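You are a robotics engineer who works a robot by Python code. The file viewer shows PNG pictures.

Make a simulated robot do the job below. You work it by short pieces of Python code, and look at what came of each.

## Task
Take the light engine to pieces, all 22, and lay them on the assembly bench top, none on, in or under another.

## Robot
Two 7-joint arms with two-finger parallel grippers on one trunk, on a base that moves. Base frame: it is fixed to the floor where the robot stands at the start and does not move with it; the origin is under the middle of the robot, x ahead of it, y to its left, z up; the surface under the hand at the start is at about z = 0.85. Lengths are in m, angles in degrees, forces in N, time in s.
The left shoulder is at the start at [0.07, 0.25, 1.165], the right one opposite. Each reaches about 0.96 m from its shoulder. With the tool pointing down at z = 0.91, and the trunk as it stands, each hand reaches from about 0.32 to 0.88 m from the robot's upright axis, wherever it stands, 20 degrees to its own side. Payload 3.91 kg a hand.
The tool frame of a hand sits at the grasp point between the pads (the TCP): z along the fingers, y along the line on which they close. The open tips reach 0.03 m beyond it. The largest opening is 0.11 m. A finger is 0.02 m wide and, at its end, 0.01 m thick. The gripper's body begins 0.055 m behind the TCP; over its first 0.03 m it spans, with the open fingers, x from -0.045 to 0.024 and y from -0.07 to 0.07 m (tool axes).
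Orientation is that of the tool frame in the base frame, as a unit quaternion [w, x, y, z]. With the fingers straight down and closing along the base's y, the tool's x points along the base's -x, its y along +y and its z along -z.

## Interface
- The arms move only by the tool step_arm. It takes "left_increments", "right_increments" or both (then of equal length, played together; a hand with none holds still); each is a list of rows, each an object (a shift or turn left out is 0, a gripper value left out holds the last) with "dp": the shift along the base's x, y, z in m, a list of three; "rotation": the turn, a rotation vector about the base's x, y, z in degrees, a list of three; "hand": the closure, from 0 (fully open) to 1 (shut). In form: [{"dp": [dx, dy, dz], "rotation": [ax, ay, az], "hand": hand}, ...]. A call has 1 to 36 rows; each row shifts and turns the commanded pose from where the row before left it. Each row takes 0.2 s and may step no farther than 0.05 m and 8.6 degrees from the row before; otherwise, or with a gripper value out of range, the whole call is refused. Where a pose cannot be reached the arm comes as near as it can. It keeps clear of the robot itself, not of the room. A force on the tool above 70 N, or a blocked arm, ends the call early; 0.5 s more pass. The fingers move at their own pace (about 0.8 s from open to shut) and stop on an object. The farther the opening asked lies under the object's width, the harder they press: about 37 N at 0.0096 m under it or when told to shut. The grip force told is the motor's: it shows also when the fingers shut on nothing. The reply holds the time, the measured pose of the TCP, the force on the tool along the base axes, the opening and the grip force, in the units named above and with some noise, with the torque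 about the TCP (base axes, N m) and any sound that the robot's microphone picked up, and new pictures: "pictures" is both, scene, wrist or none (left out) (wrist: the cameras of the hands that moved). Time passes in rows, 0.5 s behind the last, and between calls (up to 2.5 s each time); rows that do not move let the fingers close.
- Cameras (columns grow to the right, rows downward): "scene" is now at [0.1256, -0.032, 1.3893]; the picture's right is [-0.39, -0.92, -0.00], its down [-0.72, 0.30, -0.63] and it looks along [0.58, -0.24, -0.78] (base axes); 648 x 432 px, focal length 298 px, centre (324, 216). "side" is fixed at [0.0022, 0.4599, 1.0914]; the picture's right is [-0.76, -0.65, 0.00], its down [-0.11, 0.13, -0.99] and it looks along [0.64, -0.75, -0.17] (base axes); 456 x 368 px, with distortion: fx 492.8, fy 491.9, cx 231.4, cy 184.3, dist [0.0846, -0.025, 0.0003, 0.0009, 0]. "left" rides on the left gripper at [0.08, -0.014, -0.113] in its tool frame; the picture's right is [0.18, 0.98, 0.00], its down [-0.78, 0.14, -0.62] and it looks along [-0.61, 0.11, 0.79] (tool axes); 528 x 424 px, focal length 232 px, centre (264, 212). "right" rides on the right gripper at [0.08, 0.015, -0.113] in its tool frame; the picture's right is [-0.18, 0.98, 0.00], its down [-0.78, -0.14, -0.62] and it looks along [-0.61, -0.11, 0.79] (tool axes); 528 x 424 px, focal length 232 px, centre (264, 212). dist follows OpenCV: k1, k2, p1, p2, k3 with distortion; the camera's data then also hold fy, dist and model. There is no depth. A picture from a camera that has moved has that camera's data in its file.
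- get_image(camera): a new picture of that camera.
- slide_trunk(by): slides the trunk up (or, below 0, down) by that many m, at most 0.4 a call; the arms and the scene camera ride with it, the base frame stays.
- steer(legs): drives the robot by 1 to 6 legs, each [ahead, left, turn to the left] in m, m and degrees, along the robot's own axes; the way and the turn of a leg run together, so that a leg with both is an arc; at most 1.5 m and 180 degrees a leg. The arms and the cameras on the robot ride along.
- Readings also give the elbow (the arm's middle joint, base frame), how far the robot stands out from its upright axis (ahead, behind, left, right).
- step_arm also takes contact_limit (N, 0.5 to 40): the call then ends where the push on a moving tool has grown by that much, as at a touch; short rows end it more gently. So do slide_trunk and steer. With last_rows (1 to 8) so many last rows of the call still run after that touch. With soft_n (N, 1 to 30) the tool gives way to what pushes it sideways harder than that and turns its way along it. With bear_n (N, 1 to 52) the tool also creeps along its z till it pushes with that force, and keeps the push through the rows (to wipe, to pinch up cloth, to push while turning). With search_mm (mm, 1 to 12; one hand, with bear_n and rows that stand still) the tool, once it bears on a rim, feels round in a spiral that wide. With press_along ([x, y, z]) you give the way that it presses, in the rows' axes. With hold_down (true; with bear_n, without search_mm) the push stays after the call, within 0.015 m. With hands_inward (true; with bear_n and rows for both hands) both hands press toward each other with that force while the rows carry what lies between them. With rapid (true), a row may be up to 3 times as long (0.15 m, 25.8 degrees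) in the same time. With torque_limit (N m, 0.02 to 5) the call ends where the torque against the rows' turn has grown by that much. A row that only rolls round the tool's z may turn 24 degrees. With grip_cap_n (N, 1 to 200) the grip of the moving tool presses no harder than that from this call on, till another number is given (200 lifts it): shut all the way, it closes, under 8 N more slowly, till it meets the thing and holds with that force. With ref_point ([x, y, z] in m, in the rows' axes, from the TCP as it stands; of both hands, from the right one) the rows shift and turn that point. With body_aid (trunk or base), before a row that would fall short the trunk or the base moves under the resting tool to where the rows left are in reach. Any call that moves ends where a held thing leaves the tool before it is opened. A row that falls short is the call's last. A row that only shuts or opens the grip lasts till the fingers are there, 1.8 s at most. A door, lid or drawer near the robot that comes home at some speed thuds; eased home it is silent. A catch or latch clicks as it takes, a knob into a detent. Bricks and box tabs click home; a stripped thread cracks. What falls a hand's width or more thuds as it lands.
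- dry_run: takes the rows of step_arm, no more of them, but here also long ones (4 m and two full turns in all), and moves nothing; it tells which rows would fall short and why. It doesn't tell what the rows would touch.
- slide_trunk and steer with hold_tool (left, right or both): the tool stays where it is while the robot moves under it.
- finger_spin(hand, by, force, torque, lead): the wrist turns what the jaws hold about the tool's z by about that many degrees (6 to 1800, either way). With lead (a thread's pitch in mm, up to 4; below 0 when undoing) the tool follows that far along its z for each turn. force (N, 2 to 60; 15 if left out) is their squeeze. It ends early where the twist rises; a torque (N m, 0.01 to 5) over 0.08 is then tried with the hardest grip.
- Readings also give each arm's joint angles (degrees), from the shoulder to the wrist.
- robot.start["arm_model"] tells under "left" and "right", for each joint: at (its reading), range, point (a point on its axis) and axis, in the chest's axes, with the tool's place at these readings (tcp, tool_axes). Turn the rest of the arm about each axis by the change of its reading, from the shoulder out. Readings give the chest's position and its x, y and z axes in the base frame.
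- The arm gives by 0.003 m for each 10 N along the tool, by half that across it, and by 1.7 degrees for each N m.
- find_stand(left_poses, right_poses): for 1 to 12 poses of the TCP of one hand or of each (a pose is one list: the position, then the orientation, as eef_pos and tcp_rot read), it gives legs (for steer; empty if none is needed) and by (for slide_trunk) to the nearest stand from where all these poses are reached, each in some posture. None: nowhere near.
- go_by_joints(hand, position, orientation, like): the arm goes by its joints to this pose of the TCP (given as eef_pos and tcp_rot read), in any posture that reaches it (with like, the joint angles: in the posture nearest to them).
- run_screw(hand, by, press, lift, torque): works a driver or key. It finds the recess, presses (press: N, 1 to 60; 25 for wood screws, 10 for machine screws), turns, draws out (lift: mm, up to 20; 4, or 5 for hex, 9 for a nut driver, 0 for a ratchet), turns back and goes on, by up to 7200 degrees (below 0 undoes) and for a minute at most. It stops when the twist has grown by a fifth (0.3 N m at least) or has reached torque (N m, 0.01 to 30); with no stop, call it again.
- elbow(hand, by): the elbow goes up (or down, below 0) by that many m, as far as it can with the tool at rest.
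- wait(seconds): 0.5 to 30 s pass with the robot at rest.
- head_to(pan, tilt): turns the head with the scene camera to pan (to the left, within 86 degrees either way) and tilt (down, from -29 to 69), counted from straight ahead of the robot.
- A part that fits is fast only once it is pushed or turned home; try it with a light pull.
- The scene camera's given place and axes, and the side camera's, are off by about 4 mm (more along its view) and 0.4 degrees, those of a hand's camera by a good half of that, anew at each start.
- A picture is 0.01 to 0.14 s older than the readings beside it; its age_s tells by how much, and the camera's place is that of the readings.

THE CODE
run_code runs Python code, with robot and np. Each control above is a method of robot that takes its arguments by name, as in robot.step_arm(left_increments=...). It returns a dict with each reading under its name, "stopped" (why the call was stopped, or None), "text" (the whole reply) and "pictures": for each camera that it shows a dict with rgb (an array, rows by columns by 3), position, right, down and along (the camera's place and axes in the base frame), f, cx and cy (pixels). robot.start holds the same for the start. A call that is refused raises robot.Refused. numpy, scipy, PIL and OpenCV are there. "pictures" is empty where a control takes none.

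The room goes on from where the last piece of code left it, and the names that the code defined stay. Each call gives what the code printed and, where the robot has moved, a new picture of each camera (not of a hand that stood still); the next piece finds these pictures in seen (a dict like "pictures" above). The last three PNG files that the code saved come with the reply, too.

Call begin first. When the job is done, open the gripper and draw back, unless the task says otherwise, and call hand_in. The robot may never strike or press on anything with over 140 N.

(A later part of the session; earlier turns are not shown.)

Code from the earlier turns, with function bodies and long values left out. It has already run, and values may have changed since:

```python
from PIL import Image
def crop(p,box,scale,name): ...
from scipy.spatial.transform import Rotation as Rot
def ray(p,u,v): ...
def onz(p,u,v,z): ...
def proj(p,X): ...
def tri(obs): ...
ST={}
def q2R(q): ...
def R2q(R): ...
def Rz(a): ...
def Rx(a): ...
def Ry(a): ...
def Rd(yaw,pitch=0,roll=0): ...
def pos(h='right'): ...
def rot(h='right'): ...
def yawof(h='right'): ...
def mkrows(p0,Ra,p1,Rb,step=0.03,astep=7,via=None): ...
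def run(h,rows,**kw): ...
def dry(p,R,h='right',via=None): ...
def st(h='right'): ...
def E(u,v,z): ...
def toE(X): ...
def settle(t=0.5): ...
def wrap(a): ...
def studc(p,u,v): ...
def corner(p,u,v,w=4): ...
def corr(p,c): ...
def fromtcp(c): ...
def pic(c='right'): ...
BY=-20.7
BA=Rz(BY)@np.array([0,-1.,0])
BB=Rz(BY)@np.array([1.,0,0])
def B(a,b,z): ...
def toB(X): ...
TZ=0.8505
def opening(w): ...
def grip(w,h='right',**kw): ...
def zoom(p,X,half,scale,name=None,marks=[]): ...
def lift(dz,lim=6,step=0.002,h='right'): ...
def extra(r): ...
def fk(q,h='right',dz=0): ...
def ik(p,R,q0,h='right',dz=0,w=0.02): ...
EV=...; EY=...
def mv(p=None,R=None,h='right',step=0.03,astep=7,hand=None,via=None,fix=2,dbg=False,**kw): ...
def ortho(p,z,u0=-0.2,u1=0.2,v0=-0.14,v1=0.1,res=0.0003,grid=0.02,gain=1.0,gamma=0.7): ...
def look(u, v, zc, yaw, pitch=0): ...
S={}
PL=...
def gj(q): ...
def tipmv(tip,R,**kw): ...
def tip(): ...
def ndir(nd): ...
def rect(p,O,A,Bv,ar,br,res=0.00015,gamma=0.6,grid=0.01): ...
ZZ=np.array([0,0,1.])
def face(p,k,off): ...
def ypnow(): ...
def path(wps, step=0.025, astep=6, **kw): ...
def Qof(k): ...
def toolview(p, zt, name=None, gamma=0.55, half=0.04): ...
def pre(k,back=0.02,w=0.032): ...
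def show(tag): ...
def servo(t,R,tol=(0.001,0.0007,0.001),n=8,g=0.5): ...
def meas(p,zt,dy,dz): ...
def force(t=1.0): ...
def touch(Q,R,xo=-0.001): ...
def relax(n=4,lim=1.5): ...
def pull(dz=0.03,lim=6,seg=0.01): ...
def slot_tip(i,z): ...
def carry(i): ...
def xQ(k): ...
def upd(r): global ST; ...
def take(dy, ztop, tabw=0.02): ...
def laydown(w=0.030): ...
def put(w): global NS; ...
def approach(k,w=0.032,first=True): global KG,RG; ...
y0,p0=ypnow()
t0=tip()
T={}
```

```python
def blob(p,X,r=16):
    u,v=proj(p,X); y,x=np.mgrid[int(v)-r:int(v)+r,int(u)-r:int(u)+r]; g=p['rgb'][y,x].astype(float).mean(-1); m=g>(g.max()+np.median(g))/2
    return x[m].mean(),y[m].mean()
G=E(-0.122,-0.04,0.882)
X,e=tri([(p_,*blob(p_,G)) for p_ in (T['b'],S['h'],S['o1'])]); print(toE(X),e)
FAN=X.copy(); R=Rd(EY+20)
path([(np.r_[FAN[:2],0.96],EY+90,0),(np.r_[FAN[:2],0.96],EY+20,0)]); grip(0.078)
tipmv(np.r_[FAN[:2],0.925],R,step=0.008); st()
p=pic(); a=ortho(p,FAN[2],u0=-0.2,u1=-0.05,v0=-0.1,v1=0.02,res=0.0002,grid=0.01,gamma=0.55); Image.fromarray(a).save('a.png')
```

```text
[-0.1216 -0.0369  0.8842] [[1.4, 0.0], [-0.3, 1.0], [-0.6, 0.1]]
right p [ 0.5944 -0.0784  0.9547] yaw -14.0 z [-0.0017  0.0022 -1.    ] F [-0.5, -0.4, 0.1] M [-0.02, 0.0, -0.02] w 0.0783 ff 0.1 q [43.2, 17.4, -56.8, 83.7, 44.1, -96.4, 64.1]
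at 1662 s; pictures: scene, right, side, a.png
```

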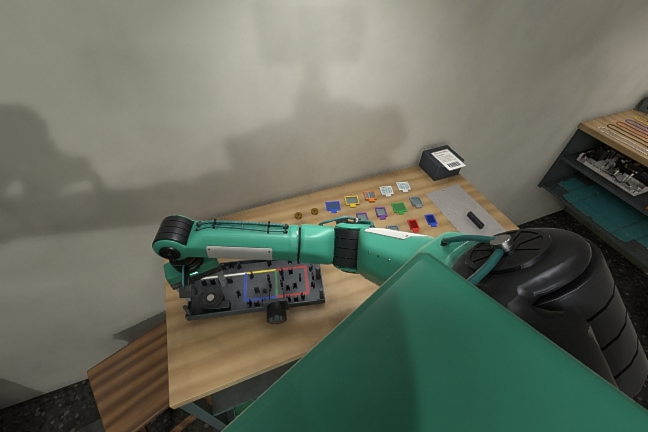

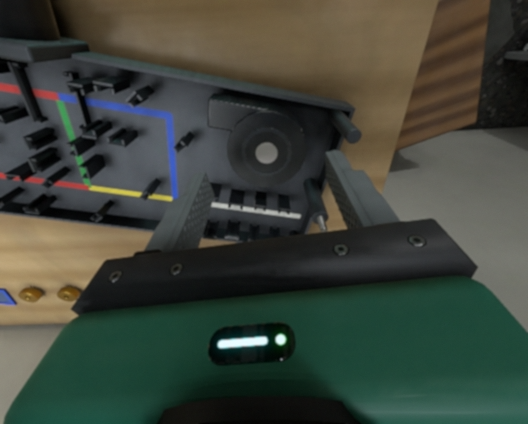

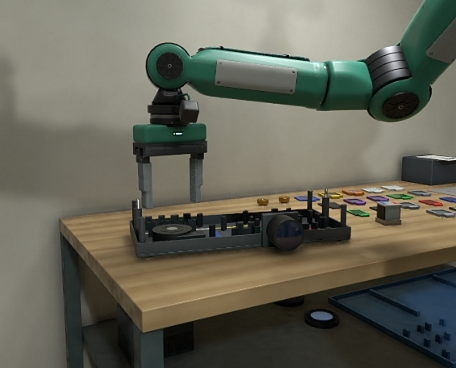

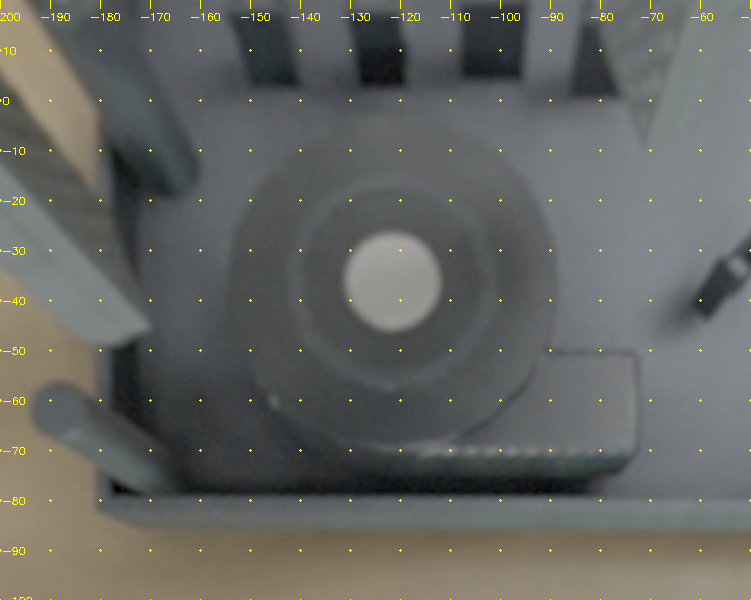

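```python
grip(0.073); t=np.r_[FAN[:2],0.875]
sp=tipmv(t,R,step=0.002,fix=0,contact_limit=3); print(sp,toE(tip()),ST['right_mean force'])
if not sp:
    servo(t,R,tol=(0.0015,0.0007,0.0015))
    w=grip(0,grip_cap_n=12); print(w,ST['right_finger_force'],ST['right_mean force']); z0=tip()[2]
    q0=pic('side')
    for i in range(8):
        sp=lift(0.0007,lim=3,step=0.0007); F=force(0.8); print(round((tip()[2]-z0)*1000,1),F)
        if F[2]<-2.5: break
    q=pic('side'); Image.fromarray(np.vstack([np.array(Image.fromarray(x['rgb']).crop((115,190,275,270)).resize((960,480),Image.BICUBIC)) for x in(q0,q)])).save('a.png')
```

```text
off by [4.3763 0.1283 1.8   ] 0.5
None [-0.124  -0.0335  0.8768] [-0.11, -0.11, -0.32]
servo 3 [-1.   0.1 -0.8]
0.0634 11.4 [1.22, 1.63, -0.44]
-0.0 [2.16 2.76 0.15]
-0.0 [ 1.81  3.25 -2.35]
-0.0 [ 2.25  3.02 -2.28]
0.0 [ 2.6   2.99 -4.56]
at 1681 s; pictures: scene, right, side, a.png
```

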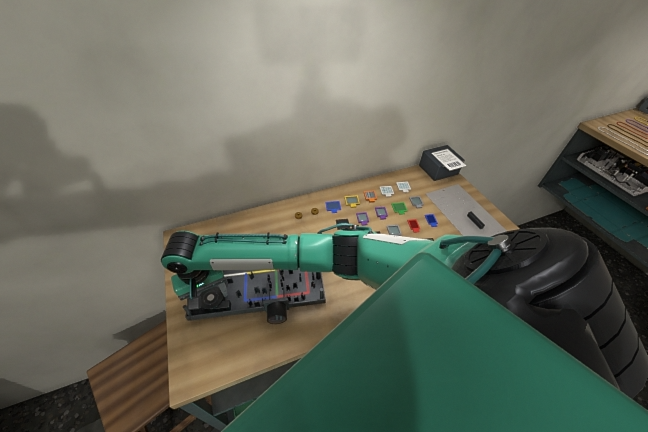

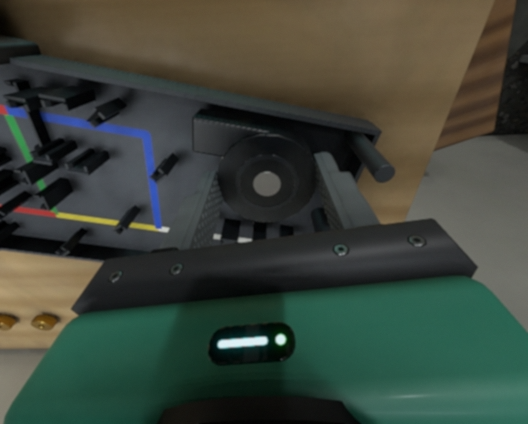

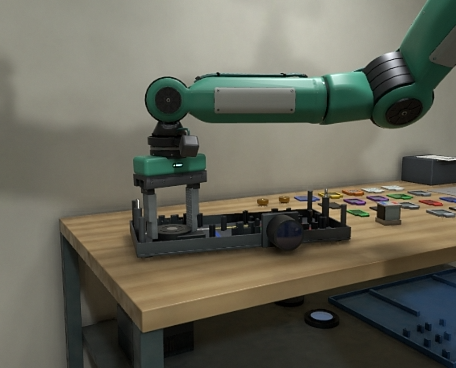

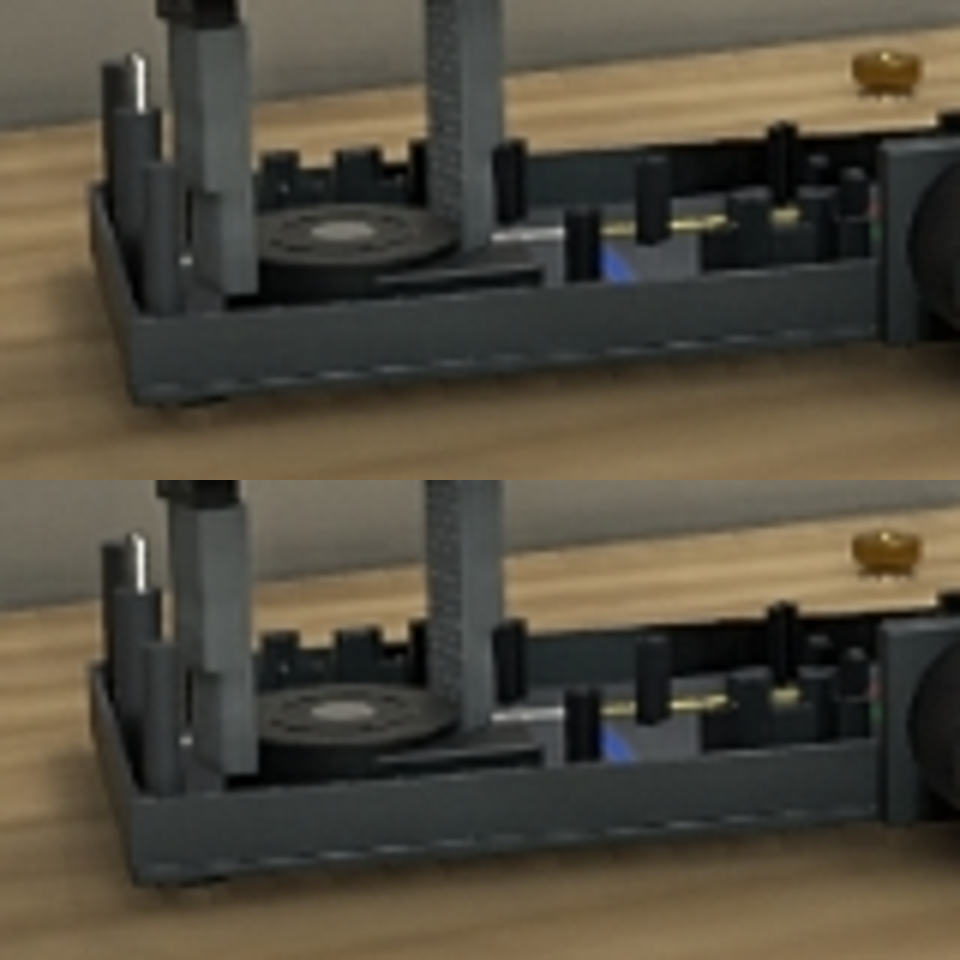

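```python
run('right',[{'dp':[0,0,-0.001]}]*2); print(force())
grip(0.076); mv(pos()+[0,0,0.04],step=0.004,fix=0,contact_limit=4); mv(pos()+[0,0,0.06],fix=0)
R=Rd(EY); LC=E(0.0535,-0.110,0.882)
path([(np.r_[LC[:2],0.975],EY,0)]); grip(0.07); tipmv(np.r_[LC[:2],0.925],R,step=0.01); st()
p=pic(); Image.fromarray(ortho(p,0.882,u0=-0.01,u1=0.12,v0=-0.16,v1=-0.05,res=0.0002,grid=0.01,gamma=0.55)).save('a.png')
```

```text
[ 1.87  2.44 -0.22]
  off by [ 0.3 -0.5 -1.4] 0.0
right p [ 0.4374 -0.1821  0.955 ] yaw -33.6 z [ 0.0052 -0.0037 -1.    ] F [-0.2, -0.3, -0.1] M [0.01, -0.01, 0.02] w 0.0703 ff 0.1 q [26.6, 38.7, -53.8, 115.8, 43.7, -97.7, 91.4]
at 1699 s; pictures: scene, right, side, a.png
```

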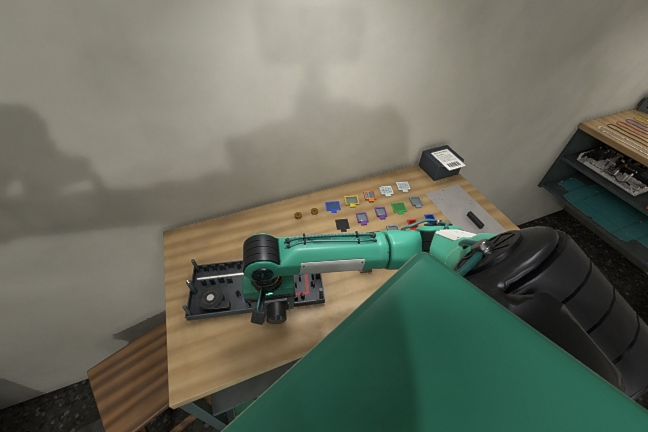

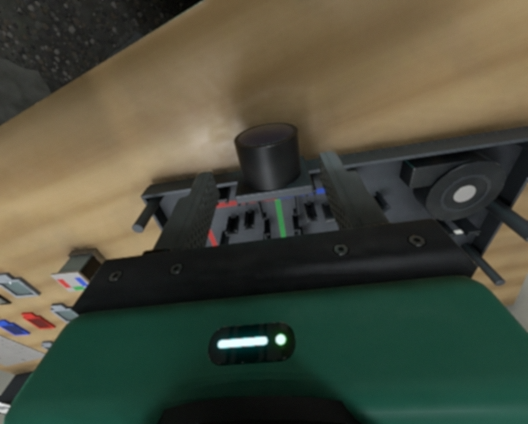

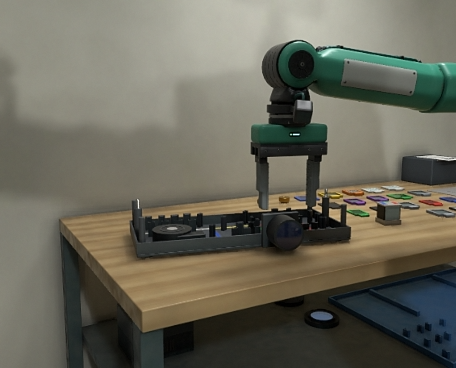

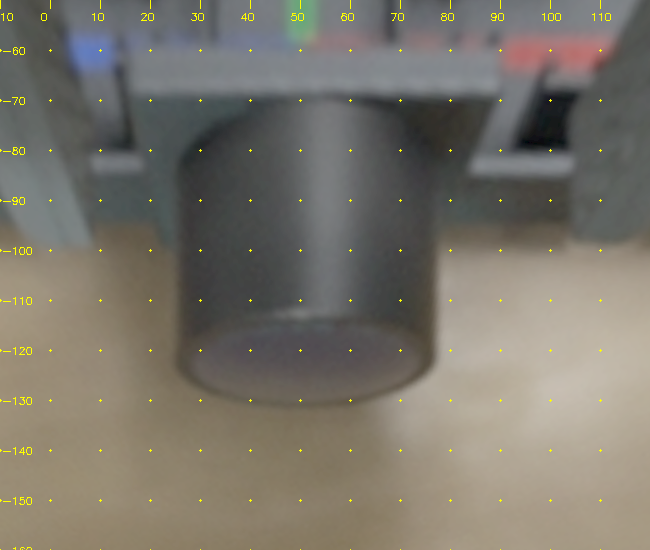

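```python
t=E(0.052,-0.107,0.872); grip(0.062)
sp=tipmv(t,R,step=0.003,fix=0,contact_limit=3); print(sp,toE(tip()))
assert not sp
servo(t,R,tol=(0.0015,0.0007,0.0015))
w=grip(0,grip_cap_n=12); print(w,ST['right_finger_force'],ST['right_mean force']); relax(3)
def trypull(d,lim=2.5):
    t0=tip(); F0=force(0.8); n=0
    for i in range(8):
        run('right',[{'dp':(d*0.0006).tolist()}]); n+=1; F=force(0.8)
        if -(F@d)>lim: break
    print('steps',n,'moved mm',round((tip()-t0)@d*1000,1),'force',round(F@d,1),F)
    run('right',[{'dp':(-d*0.0006).tolist()}]*n); force(0.8)
trypull(ZZ); trypull(-EV)
# light twist about the barrel's axis, anticlockwise as seen from the front
c=np.r_[tip()[:2],0.882]; R1=rot(); n=0
def mom():
    M=np.mean([np.array(settle(0.5)['right_moment'])+np.cross(pos()-c,ST['right_mean force']) for i in range(2)],0); return M@(-EV)
M0=mom()
for i in range(6):
    run('right',[{'rotation':(-EV*0.25).tolist()}],ref_point=(c-pos()).tolist()); n+=1; M=mom()
    print('turned',round(Rot.from_matrix(rot()@R1.T).as_rotvec(degrees=True)@(-EV),2),'M',round(M-M0,3),ST['right_mean force'])
    if abs(M-M0)>0.15 or np.linalg.norm(ST['right_mean force'])>5: break
run('right',[{'rotation':(EV*0.25).tolist()}]*n,ref_point=(c-pos()).tolist()); print(force())
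```

```text
off by [ 1.2812 -0.8955 -0.4   ] 0.54
None [ 0.0522 -0.1053  0.8716]
servo 2 [ 0.1 -0.5 -0.2]
0.052 10.4 [-1.23, 0.66, 2.49]
relax 0 [-1.09  0.7   2.25]
steps 2 moved mm 0.0 force -2.6 [ 0.77 -0.78 -2.58]
steps 3 moved mm 0.1 force -4.2 [ 4.64 -0.64  0.61]
turned 0.0 M 0.004 [1.21, 2.32, 1.2]
turned 0.54 M -0.165 [-0.99, 0.55, 0.17]
[-1.16  1.07  0.  ]
at 1727 s; pictures: scene, right, side
```

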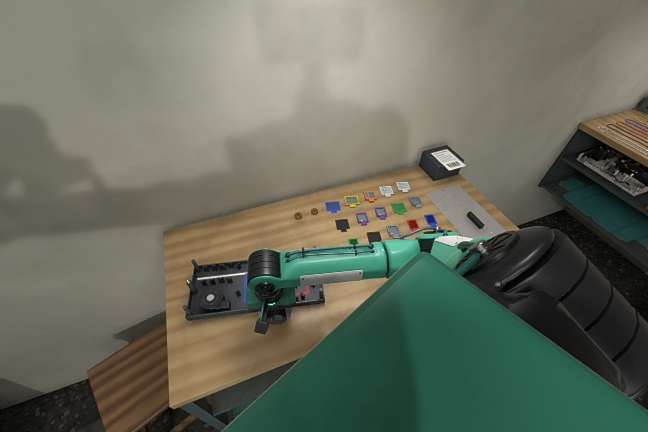

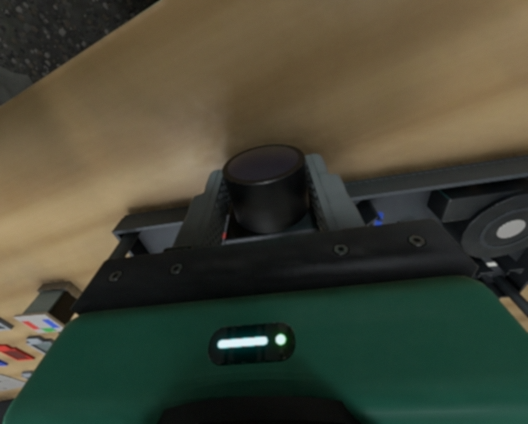

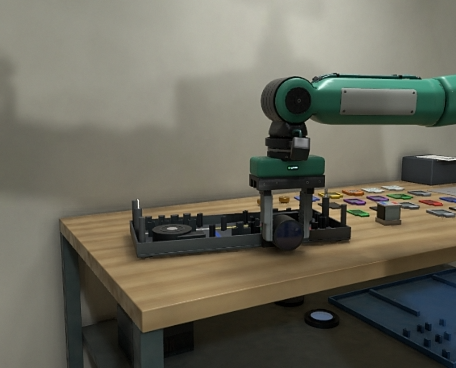

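```python
grip(0.07); mv(pos()+[0,0,0.05],step=0.006,fix=0); mv(pos()+[0,0,0.08],fix=0); grip(0.11)
path([(B(0.55,0.25,1.06),BY+90,0)])
path([(B(0.68,0.28,1.12),BY+90,10)]); A=pic()
path([(B(0.93,0.22,1.10),BY+90,10)]); C=pic()
path([(B(0.33,0.25,1.12),BY+90,10)]); D=pic()
def bview(p,a0,a1,res=0.0006): return rect(p,B(0,0,TZ+0.004),BA,BB,(a0,a1),(-0.03,0.56),res=res,gamma=0.8,grid=0.1)
Image.fromarray(bview(A,0.40,1.0)).save('a.png'); Image.fromarray(bview(C,0.75,1.18,0.0008)).save('b.png'); Image.fromarray(bview(D,-0.03,0.62,0.0008)).save('c.png')
```

```text
off by [ 0.9 -0.4 -0.7] 0.2
  off by [-0.1 -0.2  1.4] 0.0
at 1753 s; pictures: scene, right, side, a.png, b.png, c.png
```

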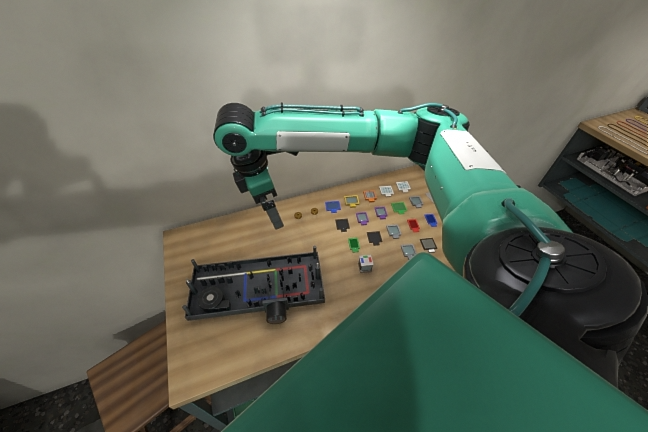

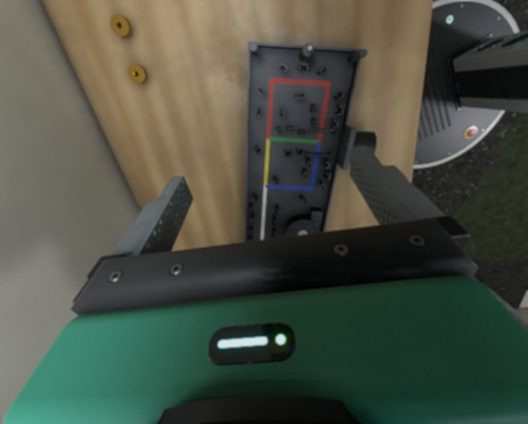

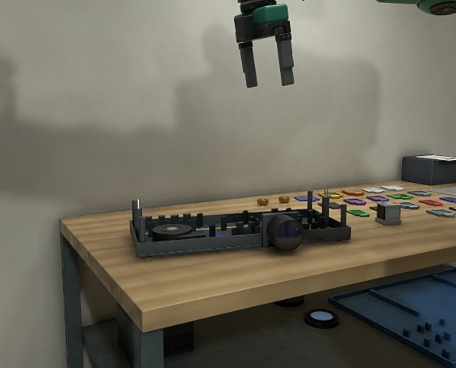

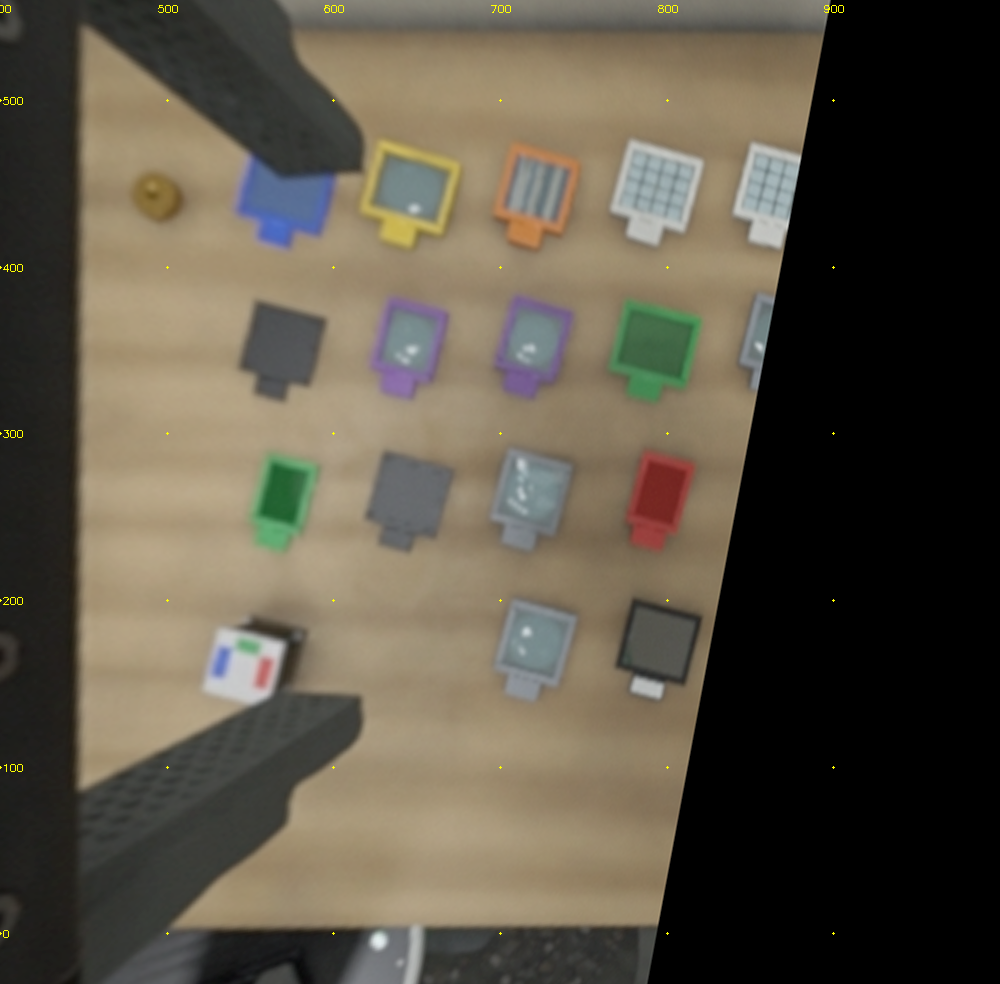

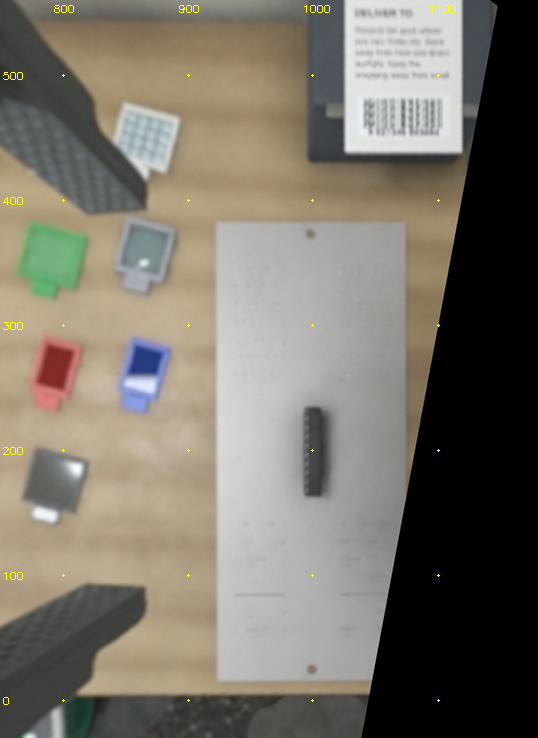

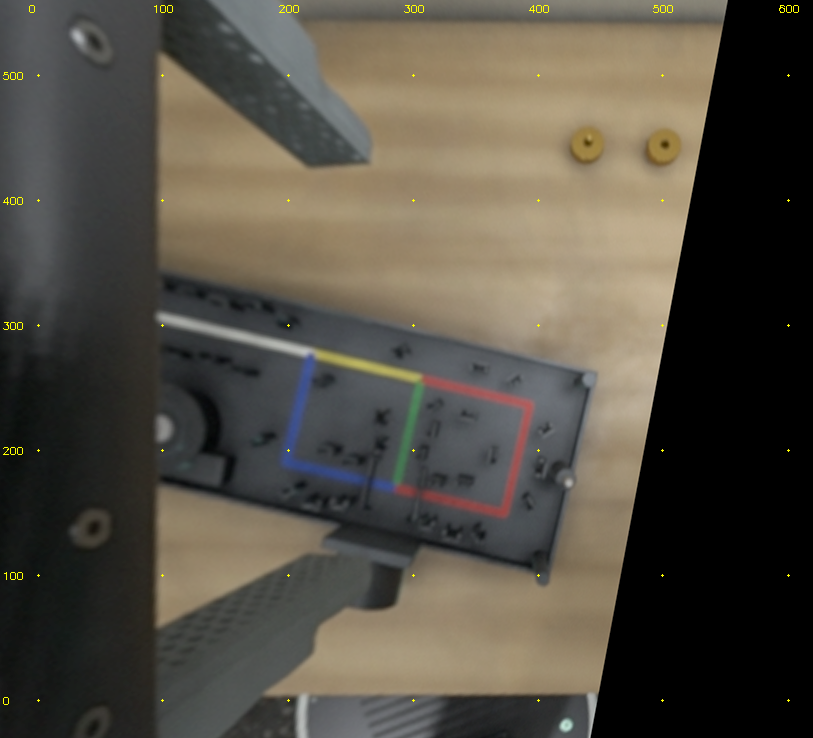

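```python
path([(B(0.30,0.12,1.22),BY+90,0)]); settle(2); st(); st('left')
sc=pic('scene'); crop(sc,(160,130,530,350),3.5,'a.png')
```

```text
right p [ 0.439  -0.2127  1.2505] yaw 69.4 z [-0.0066 -0.0046 -1.    ] F [-0.6, 0.9, -0.5] M [-0.01, -0.02, 0.03] w 0.1098 ff 0.0 q [81.0, 52.6, -71.4, 128.6, 92.9, -102.6, 6.1]
left p [0.5    0.3044 1.2913] yaw 0.1 z [ 0.  0. -1.] F [-0.2, -0.5, 0.8] M [0.0, -0.02, -0.01] w 0.1099 ff 0.0 q [106.9, 62.0, -96.3, 116.8, 100.7, -94.0, 54.8]
at 1757 s; pictures: scene, right, side, a.png
```

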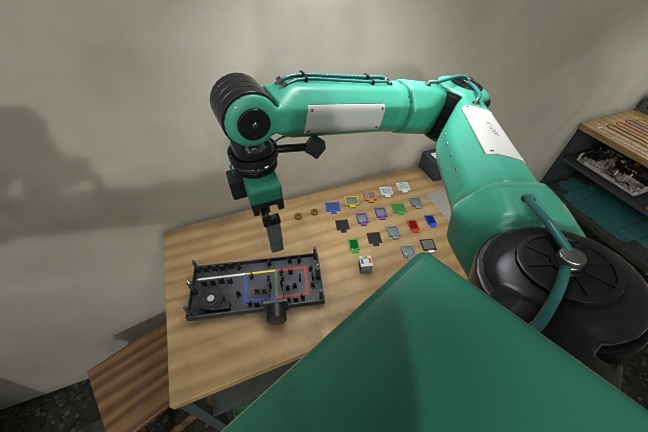

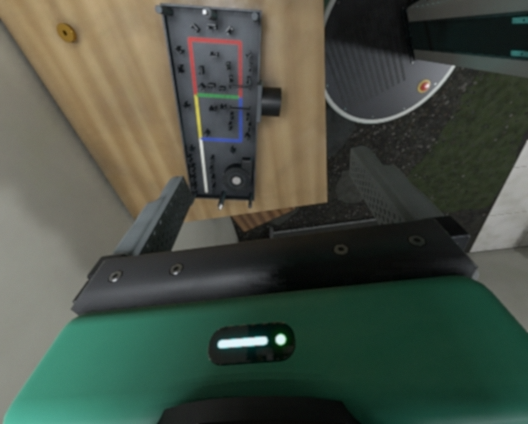

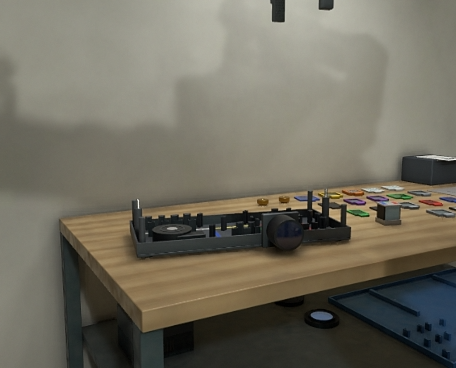

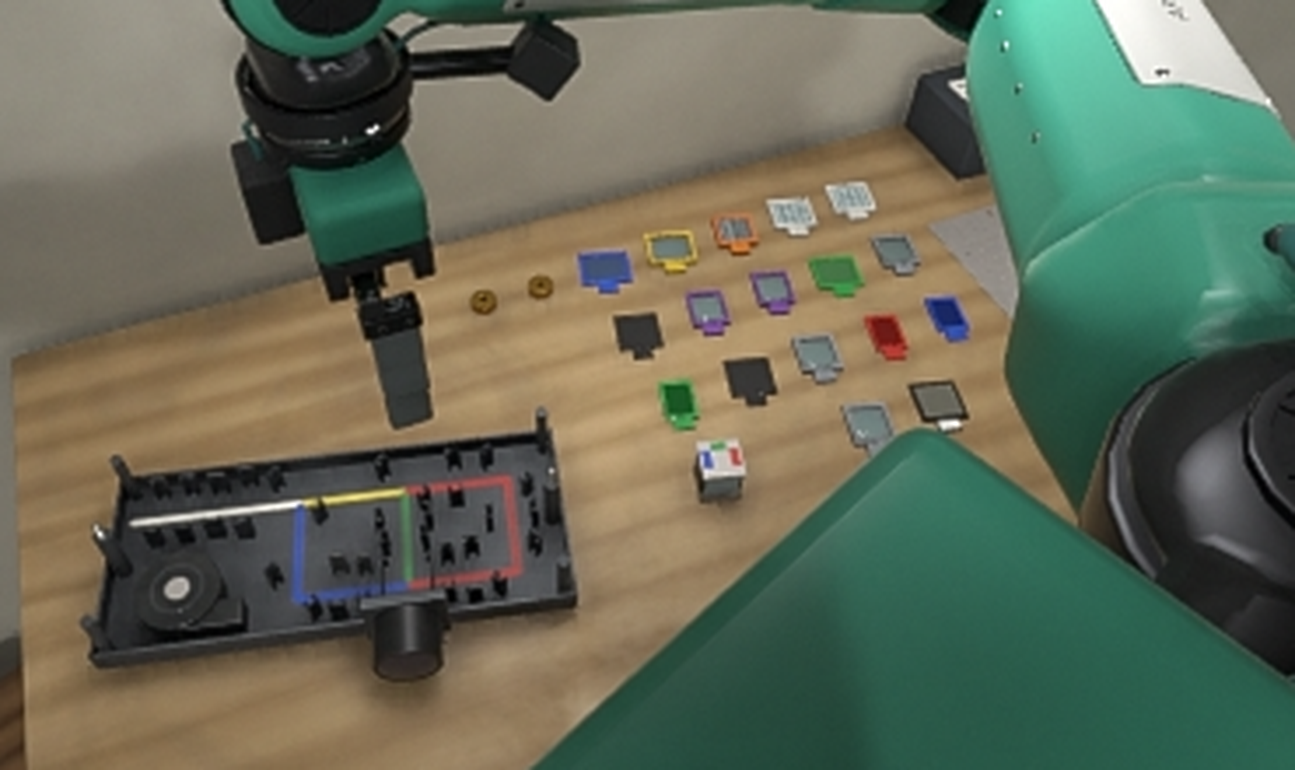

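Request:
hand_in()

```text
Handed in.
```

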